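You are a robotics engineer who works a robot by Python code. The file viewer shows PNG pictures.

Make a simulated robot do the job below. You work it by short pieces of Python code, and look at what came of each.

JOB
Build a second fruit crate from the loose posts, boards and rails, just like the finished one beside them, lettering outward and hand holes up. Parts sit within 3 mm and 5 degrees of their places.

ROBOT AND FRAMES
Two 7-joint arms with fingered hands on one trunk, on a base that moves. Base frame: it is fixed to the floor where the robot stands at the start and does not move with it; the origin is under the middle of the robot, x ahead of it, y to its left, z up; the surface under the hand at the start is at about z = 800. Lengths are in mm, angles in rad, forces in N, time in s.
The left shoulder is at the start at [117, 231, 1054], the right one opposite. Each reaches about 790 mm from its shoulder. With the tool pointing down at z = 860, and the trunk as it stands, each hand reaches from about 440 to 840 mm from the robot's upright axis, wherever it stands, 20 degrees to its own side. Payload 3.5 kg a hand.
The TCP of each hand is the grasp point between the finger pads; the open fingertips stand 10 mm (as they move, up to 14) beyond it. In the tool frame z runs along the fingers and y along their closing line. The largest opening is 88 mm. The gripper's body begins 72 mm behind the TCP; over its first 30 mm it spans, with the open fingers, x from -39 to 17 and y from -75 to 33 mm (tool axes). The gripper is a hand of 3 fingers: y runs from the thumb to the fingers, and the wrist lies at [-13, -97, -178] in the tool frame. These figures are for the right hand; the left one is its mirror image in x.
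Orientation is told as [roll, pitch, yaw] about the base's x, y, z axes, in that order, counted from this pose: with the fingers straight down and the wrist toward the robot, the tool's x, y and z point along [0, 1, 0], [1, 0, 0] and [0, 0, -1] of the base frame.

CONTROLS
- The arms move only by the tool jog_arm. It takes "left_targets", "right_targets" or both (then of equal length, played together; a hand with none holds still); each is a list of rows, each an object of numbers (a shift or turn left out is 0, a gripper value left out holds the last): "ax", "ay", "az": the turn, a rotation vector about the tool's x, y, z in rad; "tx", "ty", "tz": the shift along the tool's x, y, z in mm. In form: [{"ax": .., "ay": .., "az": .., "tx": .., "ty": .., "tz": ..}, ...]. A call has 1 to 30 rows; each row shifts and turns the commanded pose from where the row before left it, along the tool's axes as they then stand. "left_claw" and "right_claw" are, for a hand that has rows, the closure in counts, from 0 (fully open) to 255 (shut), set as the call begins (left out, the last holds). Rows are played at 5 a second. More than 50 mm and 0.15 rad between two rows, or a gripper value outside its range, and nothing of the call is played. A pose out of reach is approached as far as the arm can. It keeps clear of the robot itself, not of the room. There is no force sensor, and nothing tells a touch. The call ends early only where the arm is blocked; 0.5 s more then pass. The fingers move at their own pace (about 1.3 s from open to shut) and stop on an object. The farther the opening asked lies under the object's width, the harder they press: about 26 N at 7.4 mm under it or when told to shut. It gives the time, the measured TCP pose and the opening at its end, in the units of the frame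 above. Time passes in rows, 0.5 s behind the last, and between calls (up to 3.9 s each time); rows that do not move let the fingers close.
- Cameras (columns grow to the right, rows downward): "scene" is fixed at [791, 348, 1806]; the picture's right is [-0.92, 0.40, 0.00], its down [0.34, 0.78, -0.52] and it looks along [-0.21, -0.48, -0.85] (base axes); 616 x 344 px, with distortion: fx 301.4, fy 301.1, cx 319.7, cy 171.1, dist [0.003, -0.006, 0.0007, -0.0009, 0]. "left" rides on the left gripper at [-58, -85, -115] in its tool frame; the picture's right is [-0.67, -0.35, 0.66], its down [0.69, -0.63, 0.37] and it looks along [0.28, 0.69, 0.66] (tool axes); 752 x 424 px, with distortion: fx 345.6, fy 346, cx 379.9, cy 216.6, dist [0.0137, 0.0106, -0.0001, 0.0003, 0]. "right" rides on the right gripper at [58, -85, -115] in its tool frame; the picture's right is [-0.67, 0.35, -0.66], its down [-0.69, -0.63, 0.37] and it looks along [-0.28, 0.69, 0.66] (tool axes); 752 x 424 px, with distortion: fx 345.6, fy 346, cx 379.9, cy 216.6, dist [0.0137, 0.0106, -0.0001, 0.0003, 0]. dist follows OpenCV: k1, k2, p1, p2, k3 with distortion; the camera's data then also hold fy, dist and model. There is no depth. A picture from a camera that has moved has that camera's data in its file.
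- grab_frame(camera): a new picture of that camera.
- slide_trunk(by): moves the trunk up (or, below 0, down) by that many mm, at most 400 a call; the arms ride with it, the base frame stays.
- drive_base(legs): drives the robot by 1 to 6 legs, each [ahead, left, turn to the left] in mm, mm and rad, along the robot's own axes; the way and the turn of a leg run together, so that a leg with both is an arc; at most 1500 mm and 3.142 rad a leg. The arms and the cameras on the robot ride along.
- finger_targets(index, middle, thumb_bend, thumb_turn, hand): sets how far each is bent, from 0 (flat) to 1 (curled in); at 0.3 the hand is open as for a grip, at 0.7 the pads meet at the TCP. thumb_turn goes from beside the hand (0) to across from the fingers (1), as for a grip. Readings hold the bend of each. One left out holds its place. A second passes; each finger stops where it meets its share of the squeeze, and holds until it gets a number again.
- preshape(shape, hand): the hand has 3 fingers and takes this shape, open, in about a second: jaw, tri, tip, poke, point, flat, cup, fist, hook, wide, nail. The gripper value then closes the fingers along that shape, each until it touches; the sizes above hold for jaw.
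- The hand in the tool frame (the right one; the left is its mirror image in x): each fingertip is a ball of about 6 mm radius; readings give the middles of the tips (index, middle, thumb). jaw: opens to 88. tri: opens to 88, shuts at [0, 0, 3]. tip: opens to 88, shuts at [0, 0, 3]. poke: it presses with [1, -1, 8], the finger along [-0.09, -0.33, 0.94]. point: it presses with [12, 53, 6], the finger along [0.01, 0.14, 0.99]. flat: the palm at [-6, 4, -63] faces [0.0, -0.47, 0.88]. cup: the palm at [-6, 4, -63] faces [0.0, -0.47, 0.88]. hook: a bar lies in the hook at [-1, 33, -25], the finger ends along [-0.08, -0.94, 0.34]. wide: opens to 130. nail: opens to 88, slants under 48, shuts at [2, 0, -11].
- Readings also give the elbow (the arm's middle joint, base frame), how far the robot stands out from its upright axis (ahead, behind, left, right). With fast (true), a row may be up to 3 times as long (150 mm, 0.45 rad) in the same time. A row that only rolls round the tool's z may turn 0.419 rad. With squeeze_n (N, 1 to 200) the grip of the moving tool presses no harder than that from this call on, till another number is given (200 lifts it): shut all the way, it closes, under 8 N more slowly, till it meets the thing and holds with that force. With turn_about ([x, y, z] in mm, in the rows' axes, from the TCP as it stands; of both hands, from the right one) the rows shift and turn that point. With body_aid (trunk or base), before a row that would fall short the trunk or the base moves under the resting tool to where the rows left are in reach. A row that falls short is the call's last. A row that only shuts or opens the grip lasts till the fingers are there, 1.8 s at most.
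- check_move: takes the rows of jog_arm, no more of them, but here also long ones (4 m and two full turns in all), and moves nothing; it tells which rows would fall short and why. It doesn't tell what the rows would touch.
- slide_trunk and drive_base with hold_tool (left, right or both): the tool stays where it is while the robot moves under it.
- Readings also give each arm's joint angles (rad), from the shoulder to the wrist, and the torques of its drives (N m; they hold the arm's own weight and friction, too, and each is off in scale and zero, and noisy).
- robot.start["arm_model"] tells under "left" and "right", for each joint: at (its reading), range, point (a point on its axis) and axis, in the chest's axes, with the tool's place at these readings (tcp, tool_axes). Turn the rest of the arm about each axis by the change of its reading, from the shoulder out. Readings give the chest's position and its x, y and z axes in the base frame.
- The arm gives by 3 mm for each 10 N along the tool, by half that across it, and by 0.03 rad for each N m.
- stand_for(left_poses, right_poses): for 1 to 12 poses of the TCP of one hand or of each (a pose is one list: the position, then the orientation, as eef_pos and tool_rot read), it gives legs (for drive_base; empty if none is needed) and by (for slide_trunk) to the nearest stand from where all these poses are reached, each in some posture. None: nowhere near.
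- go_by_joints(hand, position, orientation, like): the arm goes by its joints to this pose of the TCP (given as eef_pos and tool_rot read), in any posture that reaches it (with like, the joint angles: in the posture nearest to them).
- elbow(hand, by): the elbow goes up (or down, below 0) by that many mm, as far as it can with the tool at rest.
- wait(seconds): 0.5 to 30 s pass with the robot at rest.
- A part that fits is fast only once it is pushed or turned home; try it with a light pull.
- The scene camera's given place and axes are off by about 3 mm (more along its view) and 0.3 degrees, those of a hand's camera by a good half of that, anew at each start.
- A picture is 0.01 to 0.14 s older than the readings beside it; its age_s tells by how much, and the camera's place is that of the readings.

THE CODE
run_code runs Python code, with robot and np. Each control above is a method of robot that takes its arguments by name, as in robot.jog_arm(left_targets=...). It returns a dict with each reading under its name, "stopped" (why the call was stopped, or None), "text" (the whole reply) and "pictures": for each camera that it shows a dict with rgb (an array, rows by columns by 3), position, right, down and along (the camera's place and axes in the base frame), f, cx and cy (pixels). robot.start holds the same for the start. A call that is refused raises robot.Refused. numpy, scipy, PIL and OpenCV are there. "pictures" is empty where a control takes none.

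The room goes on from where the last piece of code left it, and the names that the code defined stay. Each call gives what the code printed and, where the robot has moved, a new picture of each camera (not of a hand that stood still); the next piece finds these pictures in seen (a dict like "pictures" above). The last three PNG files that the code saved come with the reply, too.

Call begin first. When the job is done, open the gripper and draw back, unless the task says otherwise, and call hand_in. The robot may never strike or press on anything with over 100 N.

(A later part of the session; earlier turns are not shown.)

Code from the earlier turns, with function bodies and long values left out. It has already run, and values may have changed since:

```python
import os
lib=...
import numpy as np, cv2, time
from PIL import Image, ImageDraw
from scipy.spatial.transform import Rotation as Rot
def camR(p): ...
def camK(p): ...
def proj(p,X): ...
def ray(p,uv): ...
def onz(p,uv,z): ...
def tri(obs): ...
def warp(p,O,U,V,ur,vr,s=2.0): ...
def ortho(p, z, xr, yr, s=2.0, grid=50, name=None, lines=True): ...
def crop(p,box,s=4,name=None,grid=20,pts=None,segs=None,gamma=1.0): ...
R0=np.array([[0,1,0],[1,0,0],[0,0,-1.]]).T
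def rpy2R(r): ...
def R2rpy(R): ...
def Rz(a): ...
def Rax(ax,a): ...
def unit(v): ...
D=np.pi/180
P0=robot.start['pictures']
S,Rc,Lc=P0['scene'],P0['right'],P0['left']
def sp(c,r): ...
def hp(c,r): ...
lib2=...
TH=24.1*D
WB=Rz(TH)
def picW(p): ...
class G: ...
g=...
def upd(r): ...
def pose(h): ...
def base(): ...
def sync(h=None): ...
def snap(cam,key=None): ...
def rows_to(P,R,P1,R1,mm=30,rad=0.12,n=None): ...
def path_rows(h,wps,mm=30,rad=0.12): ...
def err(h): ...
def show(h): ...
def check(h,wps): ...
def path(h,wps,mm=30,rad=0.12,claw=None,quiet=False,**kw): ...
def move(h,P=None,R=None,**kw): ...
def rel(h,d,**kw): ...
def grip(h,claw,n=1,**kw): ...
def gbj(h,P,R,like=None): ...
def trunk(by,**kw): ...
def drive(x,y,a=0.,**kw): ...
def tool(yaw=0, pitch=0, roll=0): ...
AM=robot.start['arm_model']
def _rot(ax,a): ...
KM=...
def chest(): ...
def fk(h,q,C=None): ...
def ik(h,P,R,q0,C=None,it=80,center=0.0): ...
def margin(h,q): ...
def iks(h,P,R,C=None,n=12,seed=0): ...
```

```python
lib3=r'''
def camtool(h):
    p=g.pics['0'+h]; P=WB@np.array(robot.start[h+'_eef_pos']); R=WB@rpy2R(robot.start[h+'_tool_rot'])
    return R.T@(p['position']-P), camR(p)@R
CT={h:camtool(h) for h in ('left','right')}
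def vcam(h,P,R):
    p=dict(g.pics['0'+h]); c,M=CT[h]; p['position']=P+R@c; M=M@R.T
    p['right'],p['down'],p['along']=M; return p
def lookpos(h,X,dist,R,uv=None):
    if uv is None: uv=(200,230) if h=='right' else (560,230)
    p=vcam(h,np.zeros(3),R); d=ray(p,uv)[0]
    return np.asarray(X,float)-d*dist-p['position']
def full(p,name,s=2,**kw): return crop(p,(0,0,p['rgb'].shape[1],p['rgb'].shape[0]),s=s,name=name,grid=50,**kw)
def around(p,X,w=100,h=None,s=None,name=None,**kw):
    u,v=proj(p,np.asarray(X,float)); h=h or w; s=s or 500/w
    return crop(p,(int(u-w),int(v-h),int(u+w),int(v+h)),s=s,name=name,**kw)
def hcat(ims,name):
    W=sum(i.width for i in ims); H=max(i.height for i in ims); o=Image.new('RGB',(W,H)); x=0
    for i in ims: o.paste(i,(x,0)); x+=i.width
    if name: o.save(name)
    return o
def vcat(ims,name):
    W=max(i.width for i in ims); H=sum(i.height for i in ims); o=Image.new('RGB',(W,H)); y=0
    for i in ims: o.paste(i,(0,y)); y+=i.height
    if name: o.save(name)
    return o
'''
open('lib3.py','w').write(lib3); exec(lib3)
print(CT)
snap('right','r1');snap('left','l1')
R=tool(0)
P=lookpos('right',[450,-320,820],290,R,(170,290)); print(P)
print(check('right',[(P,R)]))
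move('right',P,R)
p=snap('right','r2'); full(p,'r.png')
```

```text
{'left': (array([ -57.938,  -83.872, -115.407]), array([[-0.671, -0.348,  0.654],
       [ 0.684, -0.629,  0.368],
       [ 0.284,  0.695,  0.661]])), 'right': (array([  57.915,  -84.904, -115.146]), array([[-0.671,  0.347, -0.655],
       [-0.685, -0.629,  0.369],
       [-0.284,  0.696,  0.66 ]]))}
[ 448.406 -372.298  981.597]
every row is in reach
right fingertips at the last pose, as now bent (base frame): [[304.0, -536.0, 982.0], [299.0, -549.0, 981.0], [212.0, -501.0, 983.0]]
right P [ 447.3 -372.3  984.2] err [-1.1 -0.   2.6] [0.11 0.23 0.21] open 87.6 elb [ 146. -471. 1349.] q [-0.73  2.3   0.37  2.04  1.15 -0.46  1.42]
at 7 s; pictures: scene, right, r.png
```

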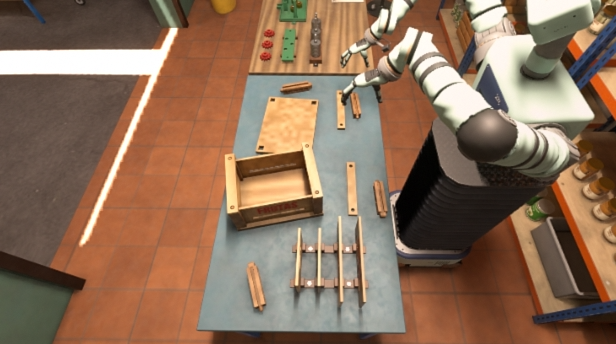

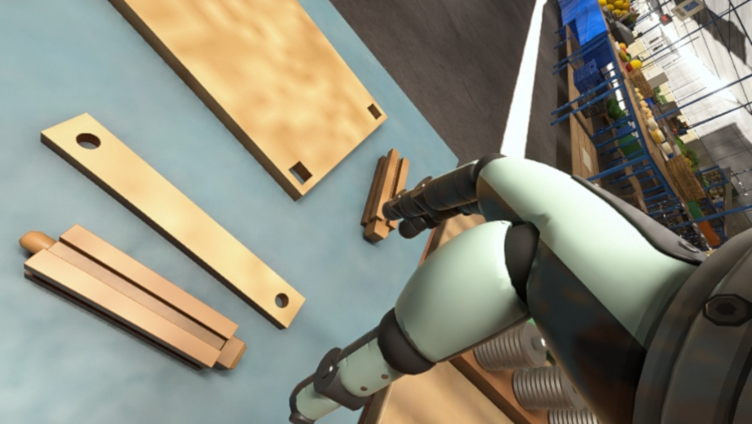

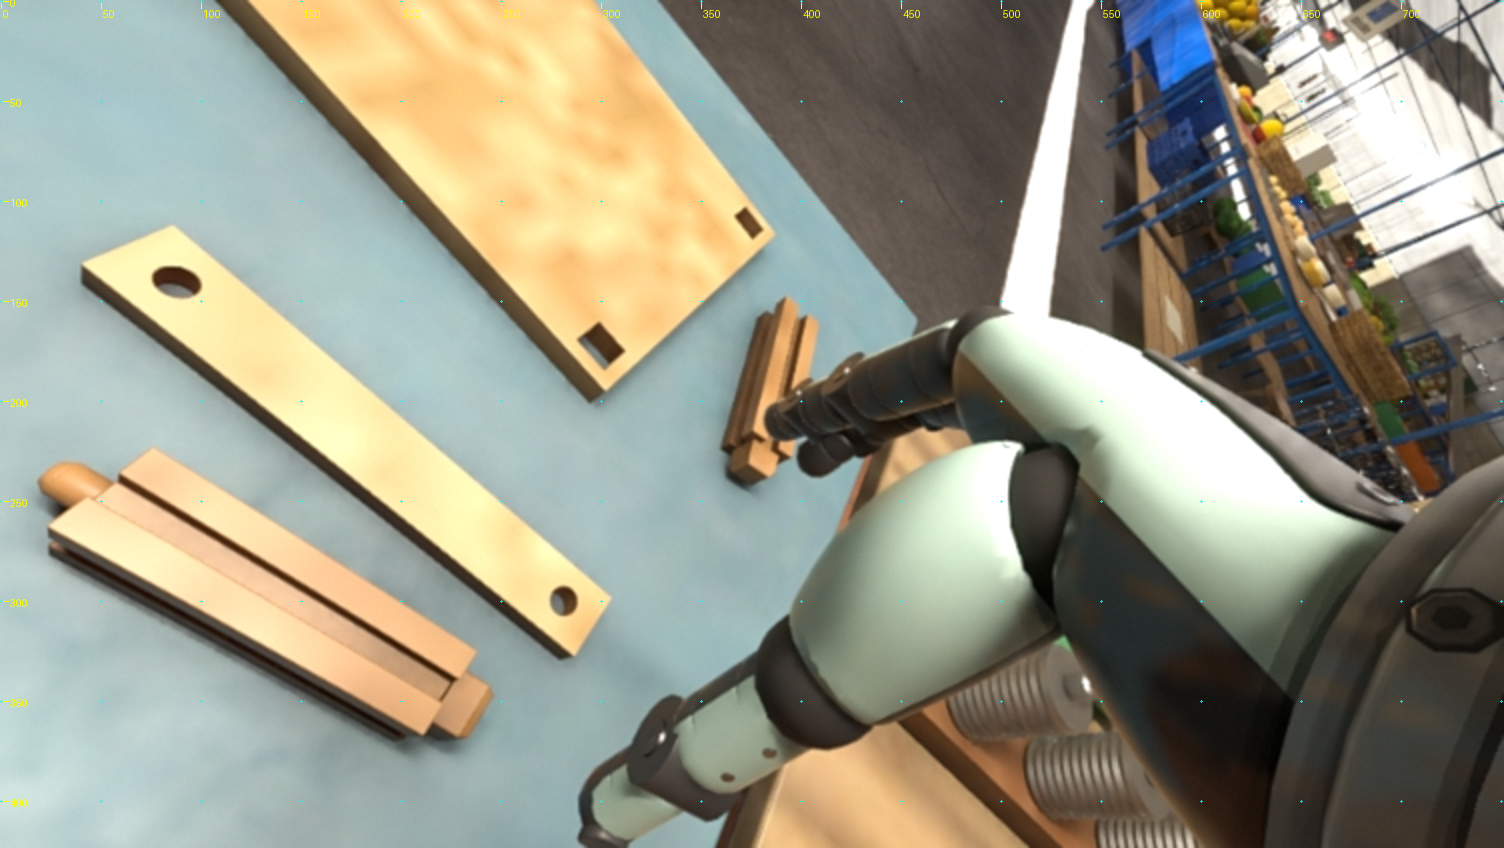

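```python
R=tool(0)
P=lookpos('right',[430,-335,830],200,R,(170,230)); print(P)
P=np.array([400,-375,900.])
print(check('right',[(P,R)]))
move('right',P,R)
p=snap('right','r3'); full(p,'r.png')
R=tool(25,0,0)
P=np.array([450,-420,890.])
print(check('right',[(P,R)]))
move('right',P,R)
p=snap('right','r4'); full(p,'r2.png')
```

```text
[ 435.84  -409.214  897.839]
every row is in reach
right fingertips at the last pose, as now bent (base frame): [[259.0, -519.0, 900.0], [254.0, -532.0, 899.0], [166.0, -483.0, 901.0]]
right P [ 399.  -374.7  903.9] err [-1.   0.3  3.9] [0.11 0.23 0.21] open 87.6 elb [ 149. -496. 1306.] q [-1.18  2.24  0.59  2.1   0.52 -0.55  1.93]
right hand would fall short: row 1 (row 1: joint 1 at its end (1 is at the shoulder); short by 26.0 mm and 0.157 rad; another posture of the arm reaches the last pose; with body_aid the robot looks for a place from which the rows are in reach)
right fingertips at the last pose, as now bent (base frame): [[288.0, -559.0, 890.0], [289.0, -573.0, 889.0], [189.0, -566.0, 891.0]]
right P [ 430.7 -403.5  895.9] err [-19.3  16.5   5.9] [-0.05  0.29 -8.41] open 87.6 elb [ 174. -477. 1307.] q [-1.18  2.34  0.48  1.82 -0.41 -0.08  2.43]
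at 9 s; pictures: scene, right, r.png, r2.png
```

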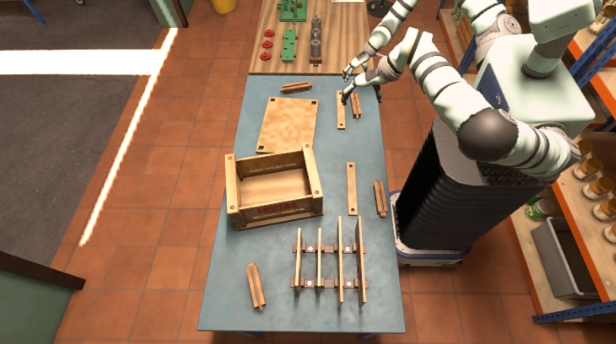

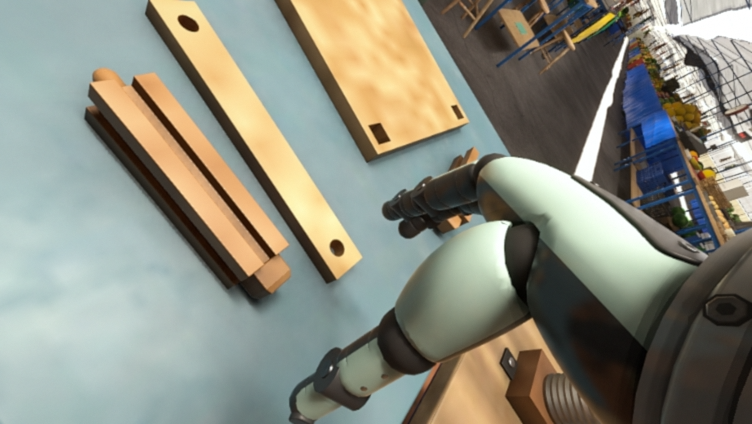

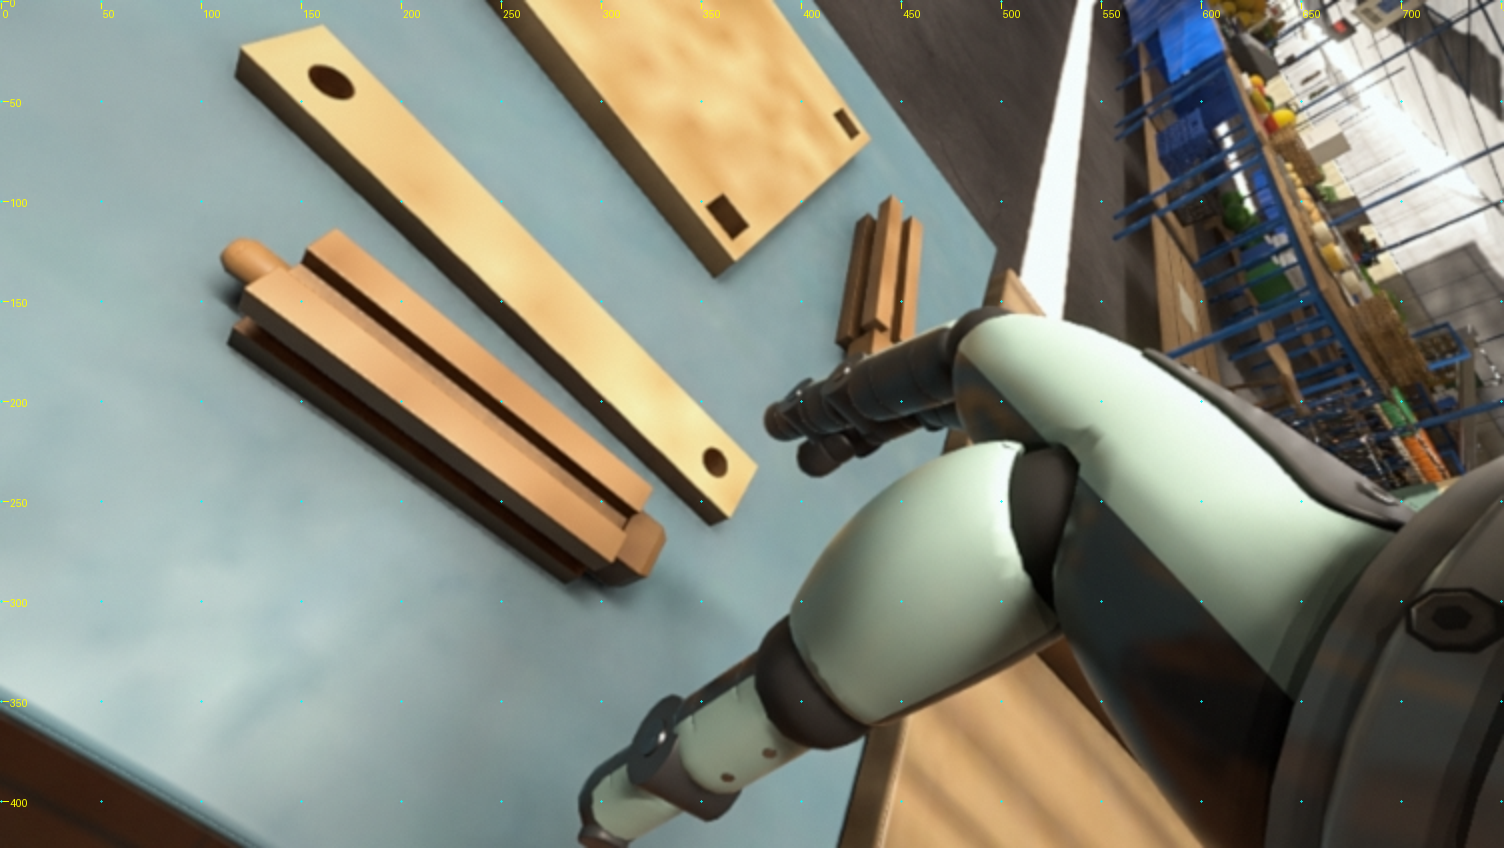

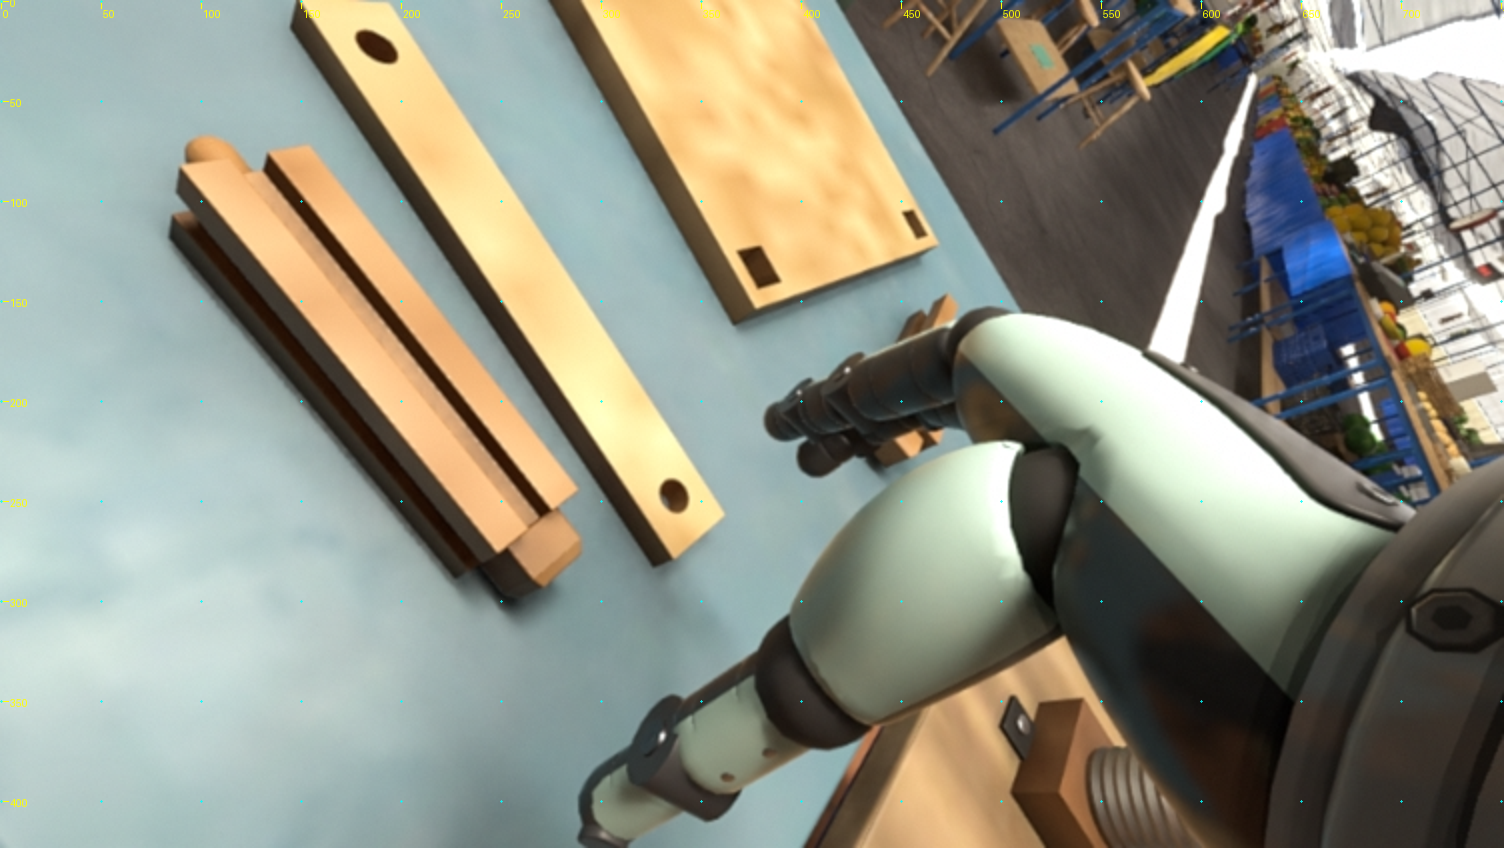

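```python
r=robot.jog_arm(right_targets=[dict(tz=-40)]*2); upd(r); print(r['text'])
sync(); show('right')
for q in iks('right',[450,-370,980],tool(0),n=30): 
    print(q.round(2), round(margin('right',q),2), fk('right',q)[2][3].round(0))
print()
for q in iks('left',[500,200,1050],tool(0),n=30): 
    print(q.round(2), round(margin('left',q),2), fk('left',q)[2][3].round(0))
```

```text
t: 9.8
left_eef_pos: [435.5, -171.4, 1183.9]
left_tool_rot: [0.002, 0.001, -0.422]
left_opening: 87.7
left_shape: jaw
left_bend: [0.3, 0.3, 0.3, 0.97]
left_fingertips: [[-5.3, 49.3, 2.3], [8.3, 50.7, 2.6], [0.9, -50.5, 0.4]]
left_joint angles: [2.176, 0.848, -1.553, 1.876, 1.96, -1.597, 2.0]
left_joint torques: [9.69, 2.65, 4.6, -3.08, -0.12, -0.04, -0.09]
left_elbow: [393.5, 163.5, 1390.7]
right_eef_pos: [230.2, -542.2, 977.2]
right_tool_rot: [0.001, 0.0, -0.132]
right_opening: 87.6
right_shape: jaw
right_bend: [0.3, 0.3, 0.3, 0.97]
right_fingertips: [[4.5, 48.7, 2.4], [-8.5, 50.6, 2.5], [0.0, -49.9, 0.4]]
right_joint angles: [-0.618, 2.368, 0.061, 1.95, -0.332, 0.065, 2.396]
right_joint torques: [6.76, 4.75, 3.46, -2.66, 0.09, -0.05, 0.0]
right_elbow: [-51.6, -481.5, 1366.6]
right joints allow a turn about the tool's z of: [0.175, -1.396]
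trunk travel left (down, up): [-274.0, 181.0]
robot x, y, heading: [-2.9, 1.6, -0.426]
stands out: [531.0, 261.0, 371.0, 532.0]
chest position: [-1.5, 0.1, 1200.1]
chest axes: [[0.9084, -0.4088, -0.0881], [0.4104, 0.9119, 0.0006], [0.0801, -0.0367, 0.9961]]
right P [ 431.5 -400.9  977.2] err [0. 0. 0.] [0. 0. 0.] open 87.6 elb [ 150. -461. 1367.] q [-0.62  2.37  0.06  1.95 -0.33  0.06  2.4 ]
[ 0.31  0.69  0.23  2.08  1.37 -2.06  0.93] 0.43 [ 131. -430.  981.]
[ 0.72  1.67 -0.84  2.11 -2.36  0.98 -2.47] 0.41 [ 119. -531. 1234.]
[ 0.89  1.7  -1.04  2.11  1.28 -0.93  1.21] 0.4 [ 122. -528. 1248.]
[ 1.12  1.72 -1.31  2.12 -2.35  0.87 -2.36] 0.39 [ 126. -524. 1263.]
[ 1.4   1.72 -1.63  2.12  1.2  -0.81  1.27] 0.39 [ 131. -520. 1278.]
[ 1.85 -0.18  2.16  2.11  1.81  1.69  0.91] 0.22 [ 329. -103. 1221.]
[ 1.84 -0.18  2.15  2.11 -0.3  -1.7  -1.19] 0.22 [ 329. -103. 1219.]
[-0.78  2.36  0.37  2.    1.07 -0.41  1.51] 0.2 [ 159. -461. 1354.]
[ 0.89 -0.21  1.05  2.11  1.89  2.49  1.25] 0.19 [ 257. -167.  994.]
[-0.73  2.43  0.28  2.01 -2.36  0.34 -1.68] 0.14 [ 167. -448. 1367.]

[ 0.96  0.96 -0.58  2.06  1.51 -2.01  1.65] 0.46 [ 263.  439. 1121.]
[ 1.56  1.27 -1.39  2.08  1.47 -1.4   1.7 ] 0.43 [ 256.  456. 1269.]
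[ 1.67  1.28 -1.54  2.08 -2.42  1.32 -2.17] 0.43 [ 255.  451. 1288.]
[ 0.87 -0.29  0.42  2.05  1.66  2.6   1.73] 0.11 [ 248.  130. 1000.]
[ 0.87 -0.29  0.42  2.05  0.65 -2.6   0.72] 0.11 [ 248.  130. 1000.]
at 10 s; pictures: scene, right
```

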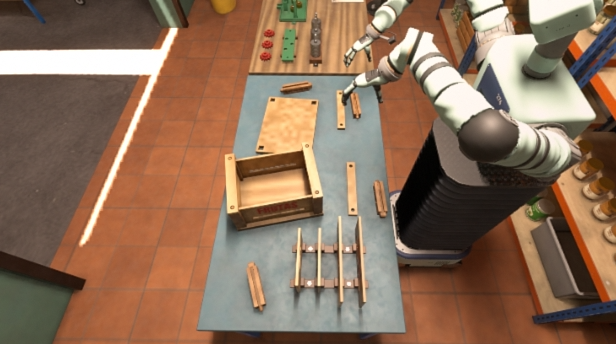

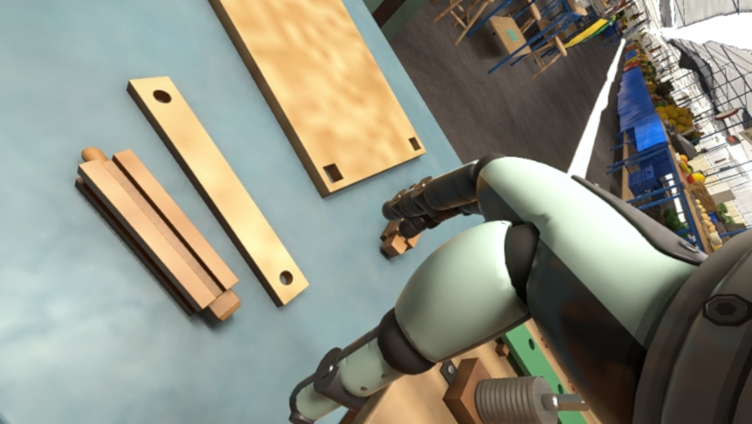

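```python
snap('right','r5')
pp=g.pics
def T(name,**o):
    X,e=tri([(pp[k],hp(*v)) for k,v in o.items()]); print(name,X.round(1),[tuple(x) for x in e]); return X
a=T('fl',r2=(154,448),r3=(337,228),r4=(308,145))
b=T('nl',r2=(48,527),r3=(246,288),r4=(181,166))
c=T('fr',r2=(476,653),r3=(652,488),r4=(578,490))
d=T('nr',r2=(424,735),r3=(614,560),r4=(497,554))
e=T('nl bottom',r2=(49,552),r3=(227,343),r4=(169,236))
print(np.linalg.norm(a-b),np.linalg.norm(a-c),np.linalg.norm(c-d),np.linalg.norm(b-d))
h1=T('railhole1',r1=(151,462),r2=(177,281),r3=(331,82),r4=(377,46))
h2=T('railhole2',r1=(410,647),r2=(564,601),r3=(715,462),r4=(674,496))
print(np.linalg.norm(h1-h2))
T('rail c',r2=(611,598),r3=(758,466),r4=(725,514))
T('rail c2',r2=(575,656),r3=(729,518),r4=(673,559))
T('rail c2b',r2=(562,659),r3=(711,526),r4=(655,567))
T('plate nr',r2=(607,390),r3=(735,262),r4=(756,308))
T('plate nr b',r2=(594,403),r3=(716,278),r4=(735,324))
T('plate fr',r2=(775,234),r3=(871,139),r4=(938,243))
ims=[crop(pp['r3'],(270,220,350,310),s=8,gamma=0.6,grid=10),crop(pp['r4'],(220,225,300,315),s=8,gamma=0.6,grid=10)]
hcat(ims,'a.png')
ims=[crop(pp['r3'],(100,105,180,185),s=8,gamma=0.6,grid=10),crop(pp['r2'],(10,215,90,295),s=8,gamma=0.6,grid=10)]
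hcat(ims,'b.png')
```

```text
fl [ 442.6 -253.6  833. ] [(np.float64(-0.4), np.float64(-0.4)), (np.float64(0.1), np.float64(1.5)), (np.float64(0.6), np.float64(-0.9))]
nl [ 411.7 -255.8  832.5] [(np.float64(-0.2), np.float64(-0.6)), (np.float64(0.4), np.float64(1.6)), (np.float64(-0.0), np.float64(-1.0))]
fr [ 451.5 -372.   832.2] [(np.float64(0.3), np.float64(-0.6)), (np.float64(0.2), np.float64(1.3)), (np.float64(-0.2), np.float64(-1.0))]
nr [ 420.7 -374.6  832.4] [(np.float64(0.0), np.float64(-0.3)), (np.float64(-0.5), np.float64(2.0)), (np.float64(1.2), np.float64(-1.8))]
nl bottom [ 412.4 -254.9  800.2] [(np.float64(-0.3), np.float64(-0.2)), (np.float64(-0.1), np.float64(1.0)), (np.float64(0.6), np.float64(-0.6))]
31.049084146464182 118.68747620542368 30.872021071387884 119.11608447628122
railhole1 [ 496.4 -208.1  815.5] [(np.float64(0.1), np.float64(-0.3)), (np.float64(-0.5), np.float64(0.1)), (np.float64(0.6), np.float64(1.2)), (np.float64(-0.1), np.float64(-0.9))]
railhole2 [ 495.9 -393.1  814.3] [(np.float64(0.1), np.float64(-0.1)), (np.float64(-0.2), np.float64(-0.1)), (np.float64(-0.0), np.float64(1.1)), (np.float64(0.3), np.float64(-0.9))]
184.99171383285707
rail c [ 511.3 -410.7  814.8] [(np.float64(0.1), np.float64(-0.2)), (np.float64(-0.1), np.float64(0.9)), (np.float64(0.2), np.float64(-0.7))]
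rail c2 [ 480.7 -411.1  813.2] [(np.float64(-0.4), np.float64(-0.4)), (np.float64(-0.0), np.float64(1.0)), (np.float64(0.7), np.float64(-0.6))]
rail c2b [ 481.5 -411.2  800.3] [(np.float64(-0.1), np.float64(-0.2)), (np.float64(-0.1), np.float64(0.8)), (np.float64(0.5), np.float64(-0.6))]
plate nr [ 597.3 -346.8  816.5] [(np.float64(-0.4), np.float64(-0.3)), (np.float64(0.0), np.float64(0.5)), (np.float64(0.4), np.float64(-0.1))]
plate nr b [ 596.9 -347.2  801.5] [(np.float64(-1.0), np.float64(-0.5)), (np.float64(0.3), np.float64(0.9)), (np.float64(0.8), np.float64(-0.1))]
plate fr [ 816.7 -365.3  818.6] [(np.float64(-0.1), np.float64(-0.1)), (np.float64(-0.3), np.float64(0.6)), (np.float64(0.4), np.float64(-0.4))]
at 10 s; pictures: a.png, b.png
```

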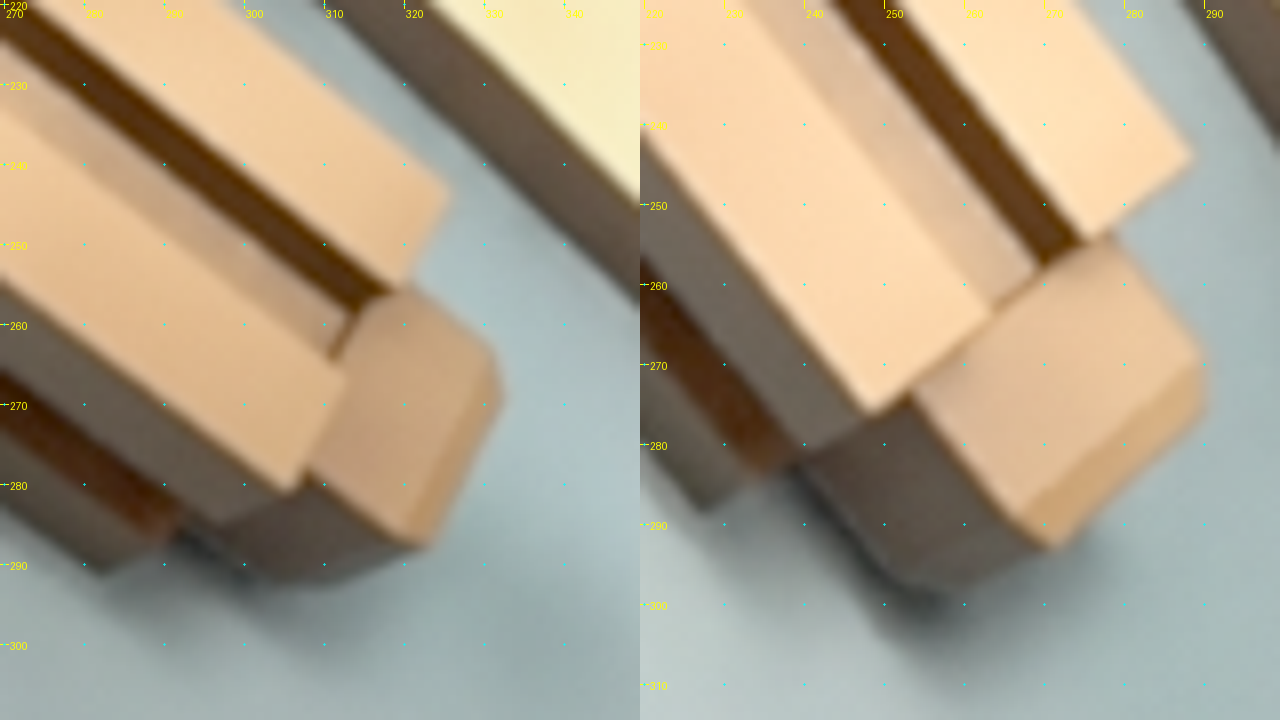

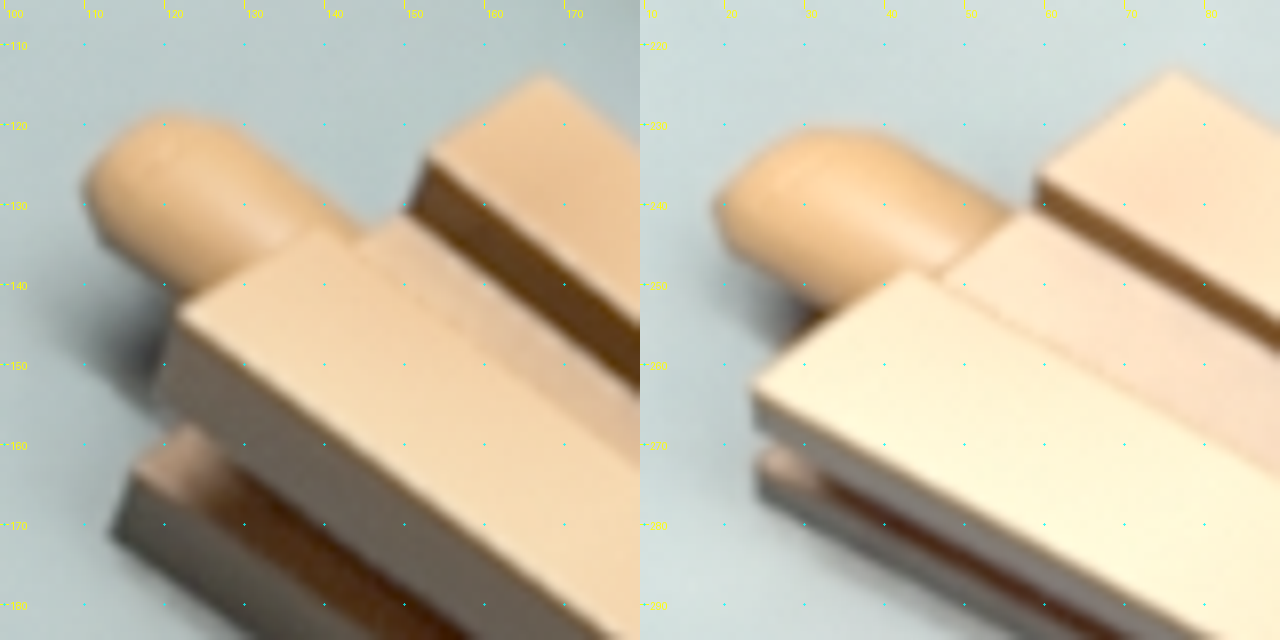

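```python
lib4=r'''
from scipy.optimize import least_squares
from scipy.ndimage import map_coordinates, gaussian_filter
def poly(pts,z): 
    pts=[np.array([p[0],p[1],z],float) for p in pts]; return [(pts[i],pts[(i+1)%len(pts)]) for i in range(len(pts))]
def prism(pts,z0,z1): return poly(pts,z0)+poly(pts,z1)+[(np.array([p[0],p[1],z0],float),np.array([p[0],p[1],z1],float)) for p in pts]
def rect(a,b,cx=0,cy=0): return [(cx-a,cy-b),(cx+a,cy-b),(cx+a,cy+b),(cx-a,cy+b)]
def circ(r,cx=0,cy=0,n=16): return [(cx+r*np.cos(t),cy+r*np.sin(t)) for t in np.arange(n)*2*np.pi/n]
DIM=dict(pw=32.,pl=120.,gw=10.,gd=8.,tw=19.,tl=14.,tc=2.,tcl=3.,pegr=6.,pegl=14.,
         bl=304.,bw=224.,bt=15.,hx=134.,hy=94.,hw=20.,rl=222.,rw=32.,rt=14.,rh=94.,rr=7.,
         Ll=250.,Sl=170.,Bh=118.,Bt=8.)
def m_post(d):
    a=d['pw']/2;w=d['gw']/2;i=a-d['gd'];L=d['pl'];t=d['tw']/2
    sec=[(-a,-a),(a,-a),(a,-w),(i,-w),(i,w),(a,w),(a,a),(w,a),(w,i),(-w,i),(-w,a),(-a,a)]
    s=prism(sec,0,L)+prism(rect(t,t),-d['tl']+d['tcl'],0)+poly(rect(t-d['tc'],t-d['tc']),-d['tl'])
    b=[([-a,-a,0],[i,i,L]),([i-1,-a,0],[a,-w,L]),([-a,i-1,0],[-w,a,L]),([w,w,0],[a,a,L]),([-t,-t,-d['tl']+d['tcl']],[t,t,0]),([-t+2,-t+2,-d['tl']],[t-2,t-2,0]),([-6,-6,L],[6,6,L+d['pegl']])]
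    return s,b
def m_plate(d):
    s=prism(rect(d['bl']/2,d['bw']/2),-d['bt'],0)
    for i in (-1,1):
        for j in (-1,1): s+=poly(rect(d['hw']/2,d['hw']/2,i*d['hx'],j*d['hy']),0)
    return s,[([-d['bl']/2,-d['bw']/2,-d['bt']],[d['bl']/2,d['bw']/2,0])]
def m_rail(d):
    s=prism(rect(d['rl']/2,d['rw']/2),0,d['rt'])
    for i in (-1,1): s+=poly(circ(d['rr'],i*d['rh'],0),d['rt'])+poly(circ(d['rr'],i*d['rh'],0),0)
    return s,[([-d['rl']/2,-d['rw']/2,0],[d['rl']/2,d['rw']/2,d['rt']])]
def m_long(d): return prism(rect(d['Ll']/2,d['Bt']/2),0,d['Bh']),[([-d['Ll']/2,-d['Bt']/2,0],[d['Ll']/2,d['Bt']/2,d['Bh']])]
def m_short(d): return prism(rect(d['Sl']/2,d['Bt']/2),0,d['Bh']),[([-d['Sl']/2,-d['Bt']/2,0],[d['Sl']/2,d['Bt']/2,d['Bh']])]
MOD=dict(post=m_post,plate=m_plate,rail=m_rail,long=m_long,short=m_short)
def wsegs(o,d=None):
    s,b=MOD[o[0]](d or DIM); return np.array(s)@o[2].T+o[1]
def visible(C,X,objs,d=None,eps=0.25):
    vis=np.ones(len(X),bool)
    for o in objs:
        c=(C-o[1])@o[2]; x=(X-o[1])@o[2]; v=x-c; v=np.where(np.abs(v)<1e-9,1e-9,v)
        for lo,hi in MOD[o[0]](d or DIM)[1]:
            t0=(np.array(lo)+eps-c)/v; t1=(np.array(hi)-eps-c)/v
            tn=np.minimum(t0,t1).max(1); tf=np.maximum(t0,t1).min(1)
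            vis&=~((tn<tf)&(tn<1)&(tf>0))
    return vis
HM=[(380,205),(400,185),(475,156),(495,150),(535,160),(600,185),(660,225),(700,250),(752,222),(752,424),(570,424),(530,322),(435,368),(415,378),(365,412),(315,424),(286,424),(286,395),(312,368),(330,345),(376,322),(392,295),(410,262),(445,236),(420,240),(400,240),(395,222),(382,220)]
def handmask(cam):
    m=np.zeros((424,752),np.uint8); pts=np.array(HM)
    if cam=='left': pts=np.c_[761-pts[:,0],pts[:,1]]
    cv2.fillPoly(m,[pts.astype(np.int32)],1)
    if cam=='left': m[200:,:20]=1
    return cv2.dilate(m,np.ones((7,7),np.uint8))>0
def adj(p,c):
    q=dict(p); q['position']=p['position']+c[:3]; M=Rot.from_rotvec(c[3:]*D).as_matrix()
    for k in ('right','down','along'): q[k]=M@p[k]
    return q
def samples(p,objs,occ,d,step=3,mask=None):
    out=[]
    for oi,o in enumerate(objs):
        S=wsegs(o,d); uv=proj(p,S); L=np.nan_to_num(np.linalg.norm(uv[:,1]-uv[:,0],axis=1),nan=200)
        for si in range(len(S)):
            n=max(1,int(min(L[si],400)/step)); 
            if L[si]<1.0: continue
            for t in (np.arange(n)+.5)/n:
                if L[si]>8 and min(t,1-t)*L[si]<2: continue
                out.append((oi,si,t,*(S[si,0]*(1-t)+S[si,1]*t),*unit(S[si,1]-S[si,0])))
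    out=np.array(out); X=out[:,3:6]; uv=proj(p,X); H,W=p['rgb'].shape[:2]
    ok=np.isfinite(uv).all(1); uv=np.nan_to_num(uv); ok&=(uv[:,0]>3)&(uv[:,0]<W-4)&(uv[:,1]>3)&(uv[:,1]<H-4)
    ok&=visible(p['position'],X,list(objs)+list(occ),d)
    if mask is not None: ok&=~mask[np.clip(uv[:,1],0,H-1).astype(int),np.clip(uv[:,0],0,W-1).astype(int)]
    out=out[ok]; uv=uv[ok]; tg=proj(p,out[:,3:6]+0.3*out[:,6:9])-uv; tg/=np.linalg.norm(tg,axis=1,keepdims=True)+1e-9
    return out,uv,tg
def findedge(p,uv,tg,rad,thr=4):
    if 'sm' not in p: p['sm']=gaussian_filter(p['rgb'].astype(np.float32),(0.6,0.6,0))
    n=np.c_[-tg[:,1],tg[:,0]]; s=np.arange(-rad-1,rad+1.01,0.25)
    prof=0
    for k in (-1,0,1):
        q=uv[:,None]+s[None,:,None]*n[:,None]+k*tg[:,None]
        prof=prof+np.stack([map_coordinates(p['sm'][...,c],[q[...,1],q[...,0]],order=1,mode='nearest') for c in range(3)],-1)/3
    gr=np.linalg.norm(prof[:,4:]-prof[:,:-4],axis=-1); s=s[2:-2]; gr=gaussian_filter(gr,(0,1.2))
    pk=np.zeros_like(gr,bool); pk[:,1:-1]=(gr[:,1:-1]>=gr[:,:-2])&(gr[:,1:-1]>gr[:,2:])
    sc=np.where(pk&(gr>thr),np.minimum(gr,40)**0.6*np.exp(-0.5*(s/(0.7*rad))**2),0); i=sc.argmax(1); ok=sc.max(1)>0; i=np.clip(i,1,len(s)-2); r=np.arange(len(i))
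    a,b,c=gr[r,i-1],gr[r,i],gr[r,i+1]; off=s[i]+0.25*np.clip(0.5*(a-c)/(a-2*b+c-1e-9),-1,1)
    return uv+off[:,None]*n,n,ok,np.minimum(b/25,1)
def getmask(p):
    if 'mask' in p: return p['mask']
    return handmask(p['cam']) if p.get('cam') in ('left','right') else None
def fit(objs,pics,sig=None,dims=(),camsig=None,occ=(),rads=(6,4,3,2,1.5),d=None,verbose=True,thr=4):
    # objs: list of (kind,P,R); sig: per object 6 priors (W axes, mm / deg), 0 = fixed
    d0=dict(d or DIM); n=len(objs); sig=np.array([[30,30,30,20,20,20]]*n if sig is None else sig,float).reshape(n,6)
    cs=np.zeros((len(pics),6)) if camsig is None else np.broadcast_to(np.array(camsig,float),(len(pics),6))
    S=np.r_[sig.ravel(),np.full(len(dims),5.),cs.ravel()]; fr=S>0; x=np.zeros(len(S))
    def un(x):
        o=[(k,P+x[6*i:6*i+3],Rot.from_rotvec(x[6*i+3:6*i+6]*D).as_matrix()@R) for i,(k,P,R) in enumerate(objs)]
        dd=dict(d0)
        for j,k in enumerate(dims): dd[k]+=x[6*n+j]
        c=x[6*n+len(dims):].reshape(-1,6)
        return o,dd,[adj(p,c[j]) if cs[j].any() else p for j,p in enumerate(pics)]
    for p in pics:
        if 'sm' not in p: p['sm']=gaussian_filter(p['rgb'].astype(np.float32),(0.6,0.6,0))
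    for rad in rads:
        o,dd,ps=un(x); data=[]
        off=np.cumsum([0]+[len(wsegs(oo,dd)) for oo in o])
        for p in ps:
            sm,uv,tg=samples(p,o,occ,dd,mask=getmask(p))
            if len(sm)==0: data.append(None); continue
            q,nn,ok,w=findedge(p,uv,tg,rad,thr)
            data.append(((off[sm[:,0].astype(int)]+sm[:,1].astype(int))[ok],sm[ok,2],q[ok],nn[ok],w[ok],len(ok)))
        c=max(0.4,rad/4)
        def raw(y):
            xx=x.copy(); xx[fr]=y; o,dd,ps=un(xx); A=np.concatenate([wsegs(oo,dd) for oo in o]); r=[]
            for p,da in zip(ps,data):
                if da is None: r.append(np.zeros(0)); continue
                i,t,q,nn,w,_=da; X=A[i,0]*(1-t[:,None])+A[i,1]*t[:,None]
                r.append(np.nan_to_num(((proj(p,X)-q)*nn).sum(1)))
            return r
        W=np.concatenate([da[4] for da in data if da is not None])
        def res(y):
            r=np.concatenate(raw(y)); r=np.sign(r)*c*np.sqrt(np.log1p((r/c)**2))
            return np.r_[r*W/0.8,y/S[fr]]
        sol=least_squares(res,x[fr],method='lm',max_nfev=12*(fr.sum()+1),diff_step=None); x[fr]=sol.x
    o,dd,ps=un(x); r=raw(sol.x)
    try: sd=np.zeros(len(S)); sd[fr]=np.sqrt(np.diag(np.linalg.inv(sol.jac.T@sol.jac)))
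    except Exception: sd=S
    if verbose:
        print('fit inl',[('%d/%d'%((np.abs(a)<0.7).sum(),da[5]) if da else '-') for a,da in zip(r,data)],{k:round(dd[k],2) for k in dims})
        for i,oo in enumerate(o): print('  ',oo[0],oo[1].round(2),'d',x[6*i:6*i+6].round(2),'sd',sd[6*i:6*i+6].round(2))
        if cs.any(): print('   cams',x[6*n+len(dims):].reshape(-1,6).round(2).tolist())
    return o,dd,ps
def overlay(p,objs,name=None,d=None,occ=(),box=None,s=None,pad=25,gamma=0.8,W=750):
    sm,uv,tg=samples(p,objs,occ,d or DIM,step=2.5)
    H_,W_=p['rgb'].shape[:2]
    if box is None: box=(max(0,int(uv[:,0].min()-pad)),max(0,int(uv[:,1].min()-pad)),min(W_,int(uv[:,0].max()+pad)),min(H_,int(uv[:,1].max()+pad)))
    s=s or min(8,W/max(box[2]-box[0],box[3]-box[1]))
    im=crop(p,box,s=s,gamma=gamma,grid=50); dr=ImageDraw.Draw(im)
    for u,v in uv:
        c,r=(u-box[0]+.5)*s,(v-box[1]+.5)*s; dr.ellipse([c-.8,r-.8,c+.8,r+.8],fill=(0,60,255))
    if name: im.save(name)
    return im
def frame(z=None,x=None,y=None):
    if y is None: z=unit(z); x=unit(np.asarray(x)-z*np.dot(x,z)); y=np.cross(z,x)
    elif x is None: z=unit(z); y=unit(np.asarray(y)-z*np.dot(y,z)); x=np.cross(y,z)
    else: x=unit(x); y=unit(np.asarray(y)-x*np.dot(y,x)); z=np.cross(x,y)
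    return np.stack([x,y,z],1)
def yawof(v): return np.arctan2(v[1],v[0])/D
'''
open('lib4.py','w').write(lib4); exec(lib4)
for k in ('0right','0left','0scene'): pp[k]['cam']=k[1:]
ax=unit((a+b-c-d)*[1,1,0])
R3=frame(z=ax,x=[0,0,1.]); print(R3)
post3=('post',np.array([*((c+d)/2)[:2],816.]),R3)
rail2=('rail',np.array([496,-300.5,800.]),Rz(90*D))
plate=('plate',np.array([722,-205,815.]),Rz((90-4.7)*D))
hcat([overlay(pp['r1'],[post3,rail2,plate]),overlay(pp['r2'],[post3,rail2,plate])],'a.png')
```

```text
[[ 0.     0.997 -0.075]
 [ 0.     0.075  0.997]
 [ 1.    -0.     0.   ]]
at 10 s; pictures: a.png
```

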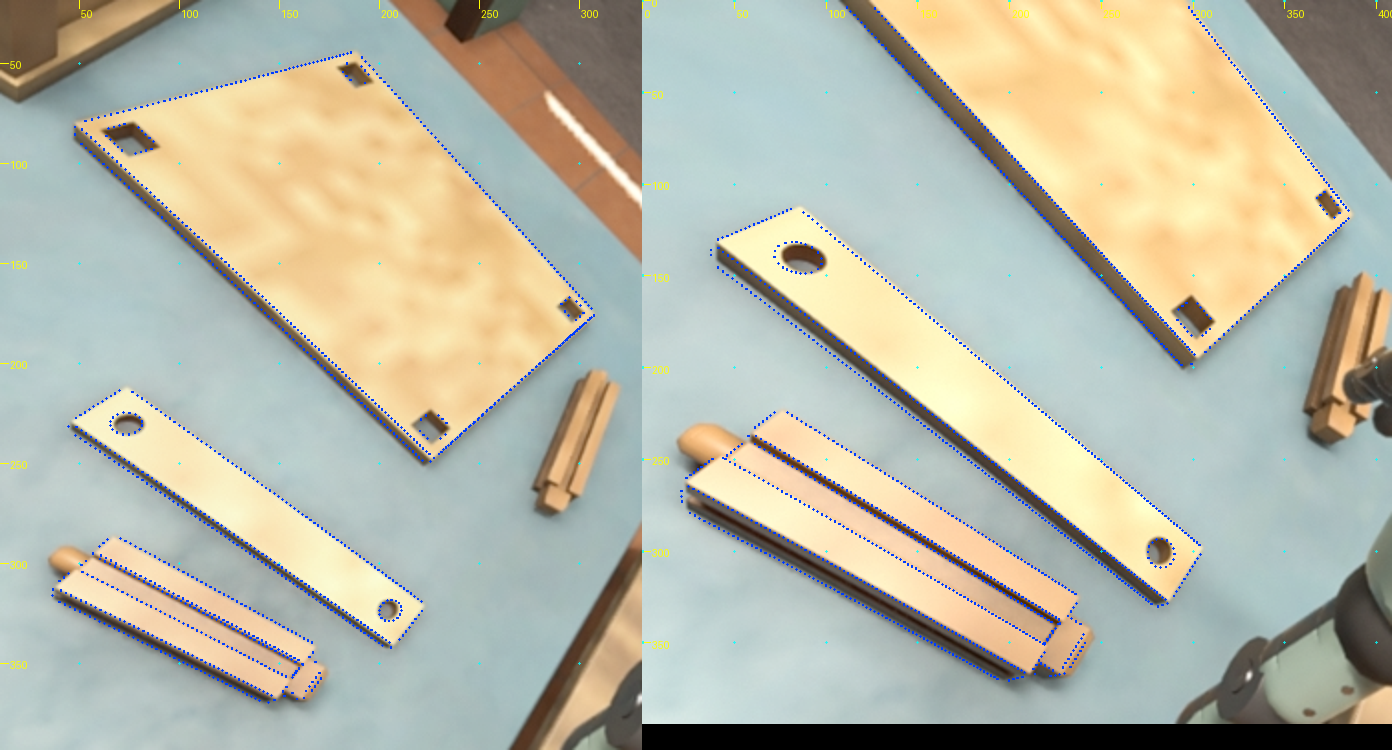

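```python
post3=('post',post3[1],frame(z=ax,y=[0,0,1.]))
DIM['pw']=31
t0=time.time()
ks=['r1','r2','r3','r4','r5','l1','0right']
o,dd,ps=fit([post3,rail2,plate],[pp[k] for k in ks],sig=[[10,10,3,0,0,5]]*3,dims=['pw','pl','gw','gd','tw','tl','bl','bw','bt','hx','hy','hw','rl','rw','rt','rh','rr'],camsig=[1,1,1,.2,.2,.2],rads=(4,3,2,1.5))
print(time.time()-t0)
hcat([overlay(ps[3],o[:1],d=dd),overlay(ps[1],o[:1],d=dd)],'a.png')
hcat([overlay(ps[5],o[2:],d=dd),overlay(ps[6],o[2:],d=dd)],'b.png')
```

```text
fit inl ['837/929', '1182/1227', '1175/1193', '1255/1282', '1076/1116', '355/355', '294/295'] {'pw': np.float64(31.57), 'pl': np.float64(119.26), 'gw': np.float64(9.25), 'gd': np.float64(7.72), 'tw': np.float64(19.66), 'tl': np.float64(16.02), 'bl': np.float64(303.92), 'bw': np.float64(224.04), 'bt': np.float64(16.89), 'hx': np.float64(132.93), 'hy': np.float64(92.94), 'hw': np.float64(20.54), 'rl': np.float64(221.61), 'rw': np.float64(31.96), 'rt': np.float64(12.98), 'rh': np.float64(92.95), 'rr': np.float64(6.52)}
   post [ 435.77 -373.49  815.69] d [-0.32 -0.2  -0.31  0.    0.   -0.06] sd [0.53 0.52 0.83 0.   0.   0.08]
   rail [ 496.51 -300.49  799.87] d [ 0.51  0.01 -0.13  0.    0.   -0.33] sd [0.61 0.49 0.85 0.   0.   0.08]
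   plate [ 720.4  -205.34  815.94] d [-1.6  -0.34  0.94  0.    0.   -0.29] sd [1.11 0.66 0.84 0.   0.   0.08]
   cams [[0.82, 0.14, 0.93, -0.03, 0.08, -0.02], [0.52, -0.03, 0.12, -0.02, 0.2, -0.01], [0.07, -0.27, -0.66, -0.1, 0.23, -0.07], [0.3, 0.24, -0.02, -0.09, 0.14, 0.01], [-0.71, 0.8, 0.07, 0.04, 0.11, -0.04], [-0.78, -0.31, 0.58, -0.19, 0.06, 0.08], [-0.2, -0.58, -1.08, -0.03, 0.18, -0.07]]
31.095432996749878
at 10 s; pictures: a.png, b.png
```

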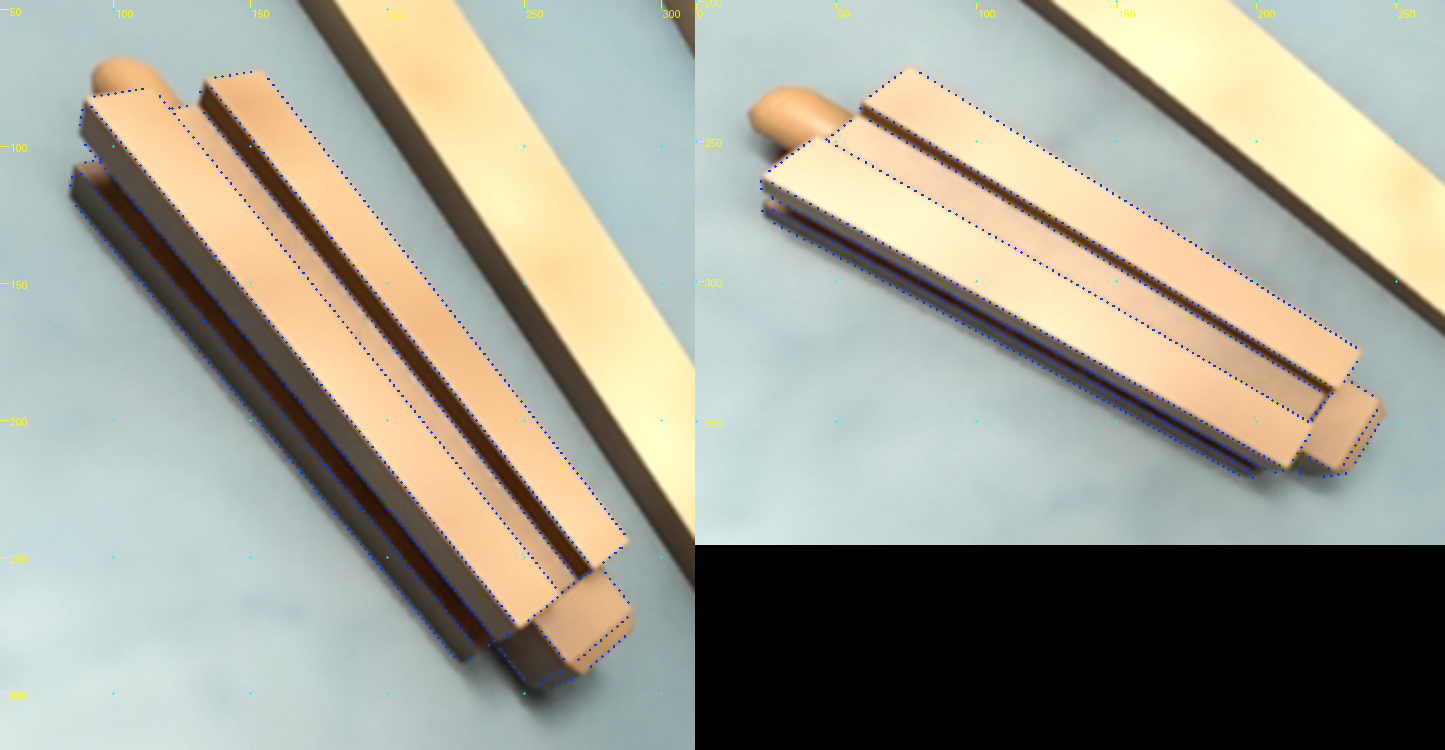

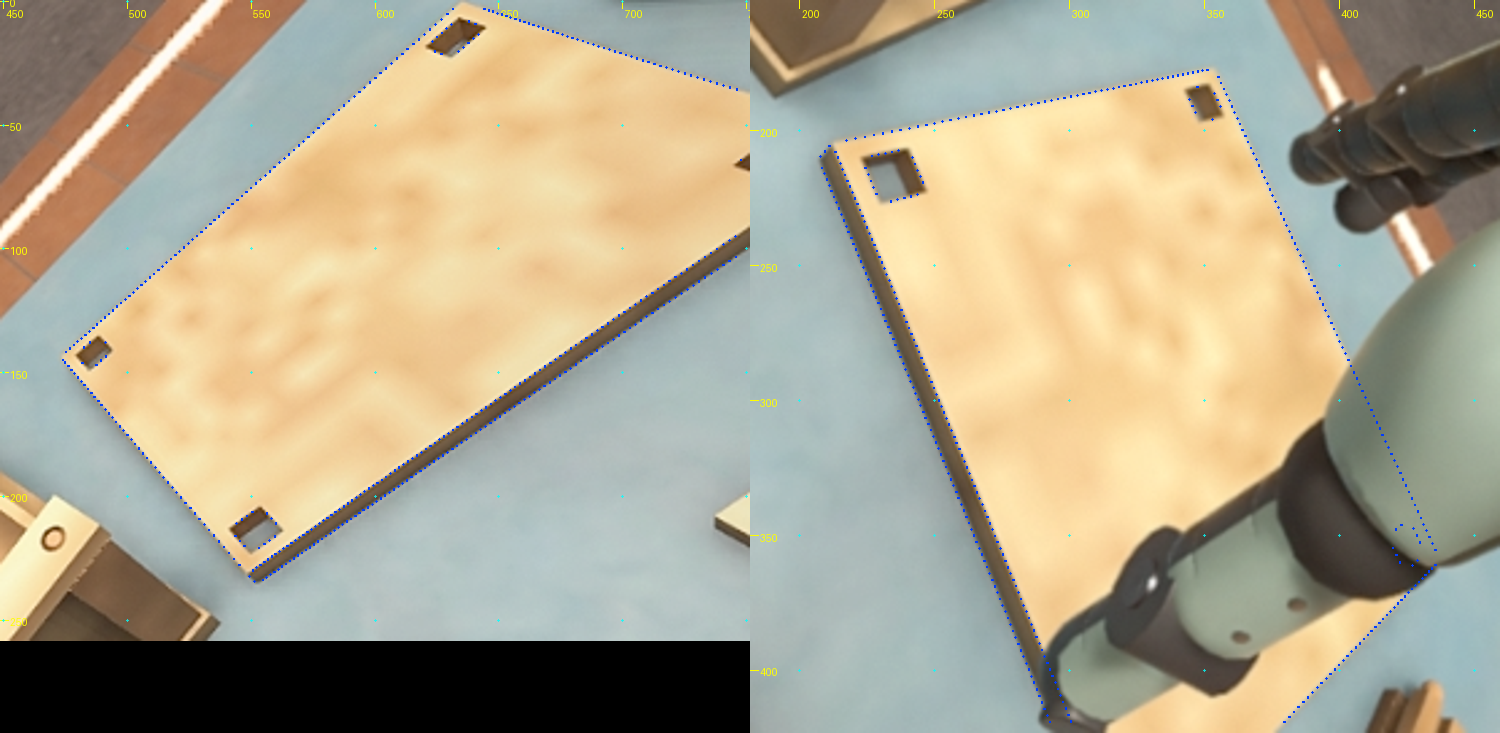

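```python
DIM.update(dd); DIM.update(pw=31.8,pl=119.8,gw=9.4,gd=7.9,tw=19.8,tl=16.,tc=1.7,tcl=3.,hw=20.7)
post3,rail2,plate=o
lib5=r'''
def path(h,wps,mm=30,rad=0.12,claw=None,quiet=False,chk=True,**kw):
    rows,P,R=path_rows(h,wps,mm,rad)
    if chk:
        t=check(h,wps)
        if 'every row is in reach' not in t: print(t); raise RuntimeError('out of reach')
    for i in range(0,len(rows),30):
        a={h+'_targets':rows[i:i+30]}; a.update(kw)
        if claw is not None: a[h+'_claw']=int(claw)
        r=upd(robot.jog_arm(**a))
        extra=[l for l in r['text'].split('\n') if 'short' in l or 'block' in l]
        if r.get('stopped') or extra:
            print(extra); g.cmd[h]=(P,R); show(h); sync(h); raise RuntimeError('stopped')
    g.cmd[h]=(P,R)
    if not quiet: show(h)
    return r
'''
open('lib5.py','w').write(lib5); exec(lib5)
gbj('right',[450,-400,1060],tool(0),like=[0.72,1.5,-0.84,2.11,1.28,-1.1,1.2])
gbj('left',[470,230,1060],tool(0),like=[1.3,1.15,-1.0,2.08,1.47,-1.6,1.7])
p=snap('left','l2'); full(p,'l.png')
move('left',[450,460,1060],tool(0))
p=snap('left','l3'); full(p,'l2.png')
```

```text
right P [ 450.5 -401.  1059.7] err [ 0.5 -1.  -0.3] [-0.06 -0.06  0.09] open 87.6 elb [  93. -527. 1278.] q [ 0.71  1.84 -0.65  2.07  1.67 -1.02  0.97]
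left P [ 470.3  231.5 1060.4] err [0.3 1.5 0.4] [ 0.    0.11 -0.14] open 87.7 elb [ 227.  485. 1205.] q [ 1.11  1.31 -0.82  2.2   1.57 -1.69  1.66]
left P [ 450.4  461.7 1060.3] err [0.4 1.7 0.3] [-0.11  0.11 -0.14] open 87.7 elb [  73.  526. 1302.] q [ 0.63  1.94 -0.69  1.92  1.84 -0.83  0.62]
at 17 s; pictures: scene, right, left, l.png, l2.png
```

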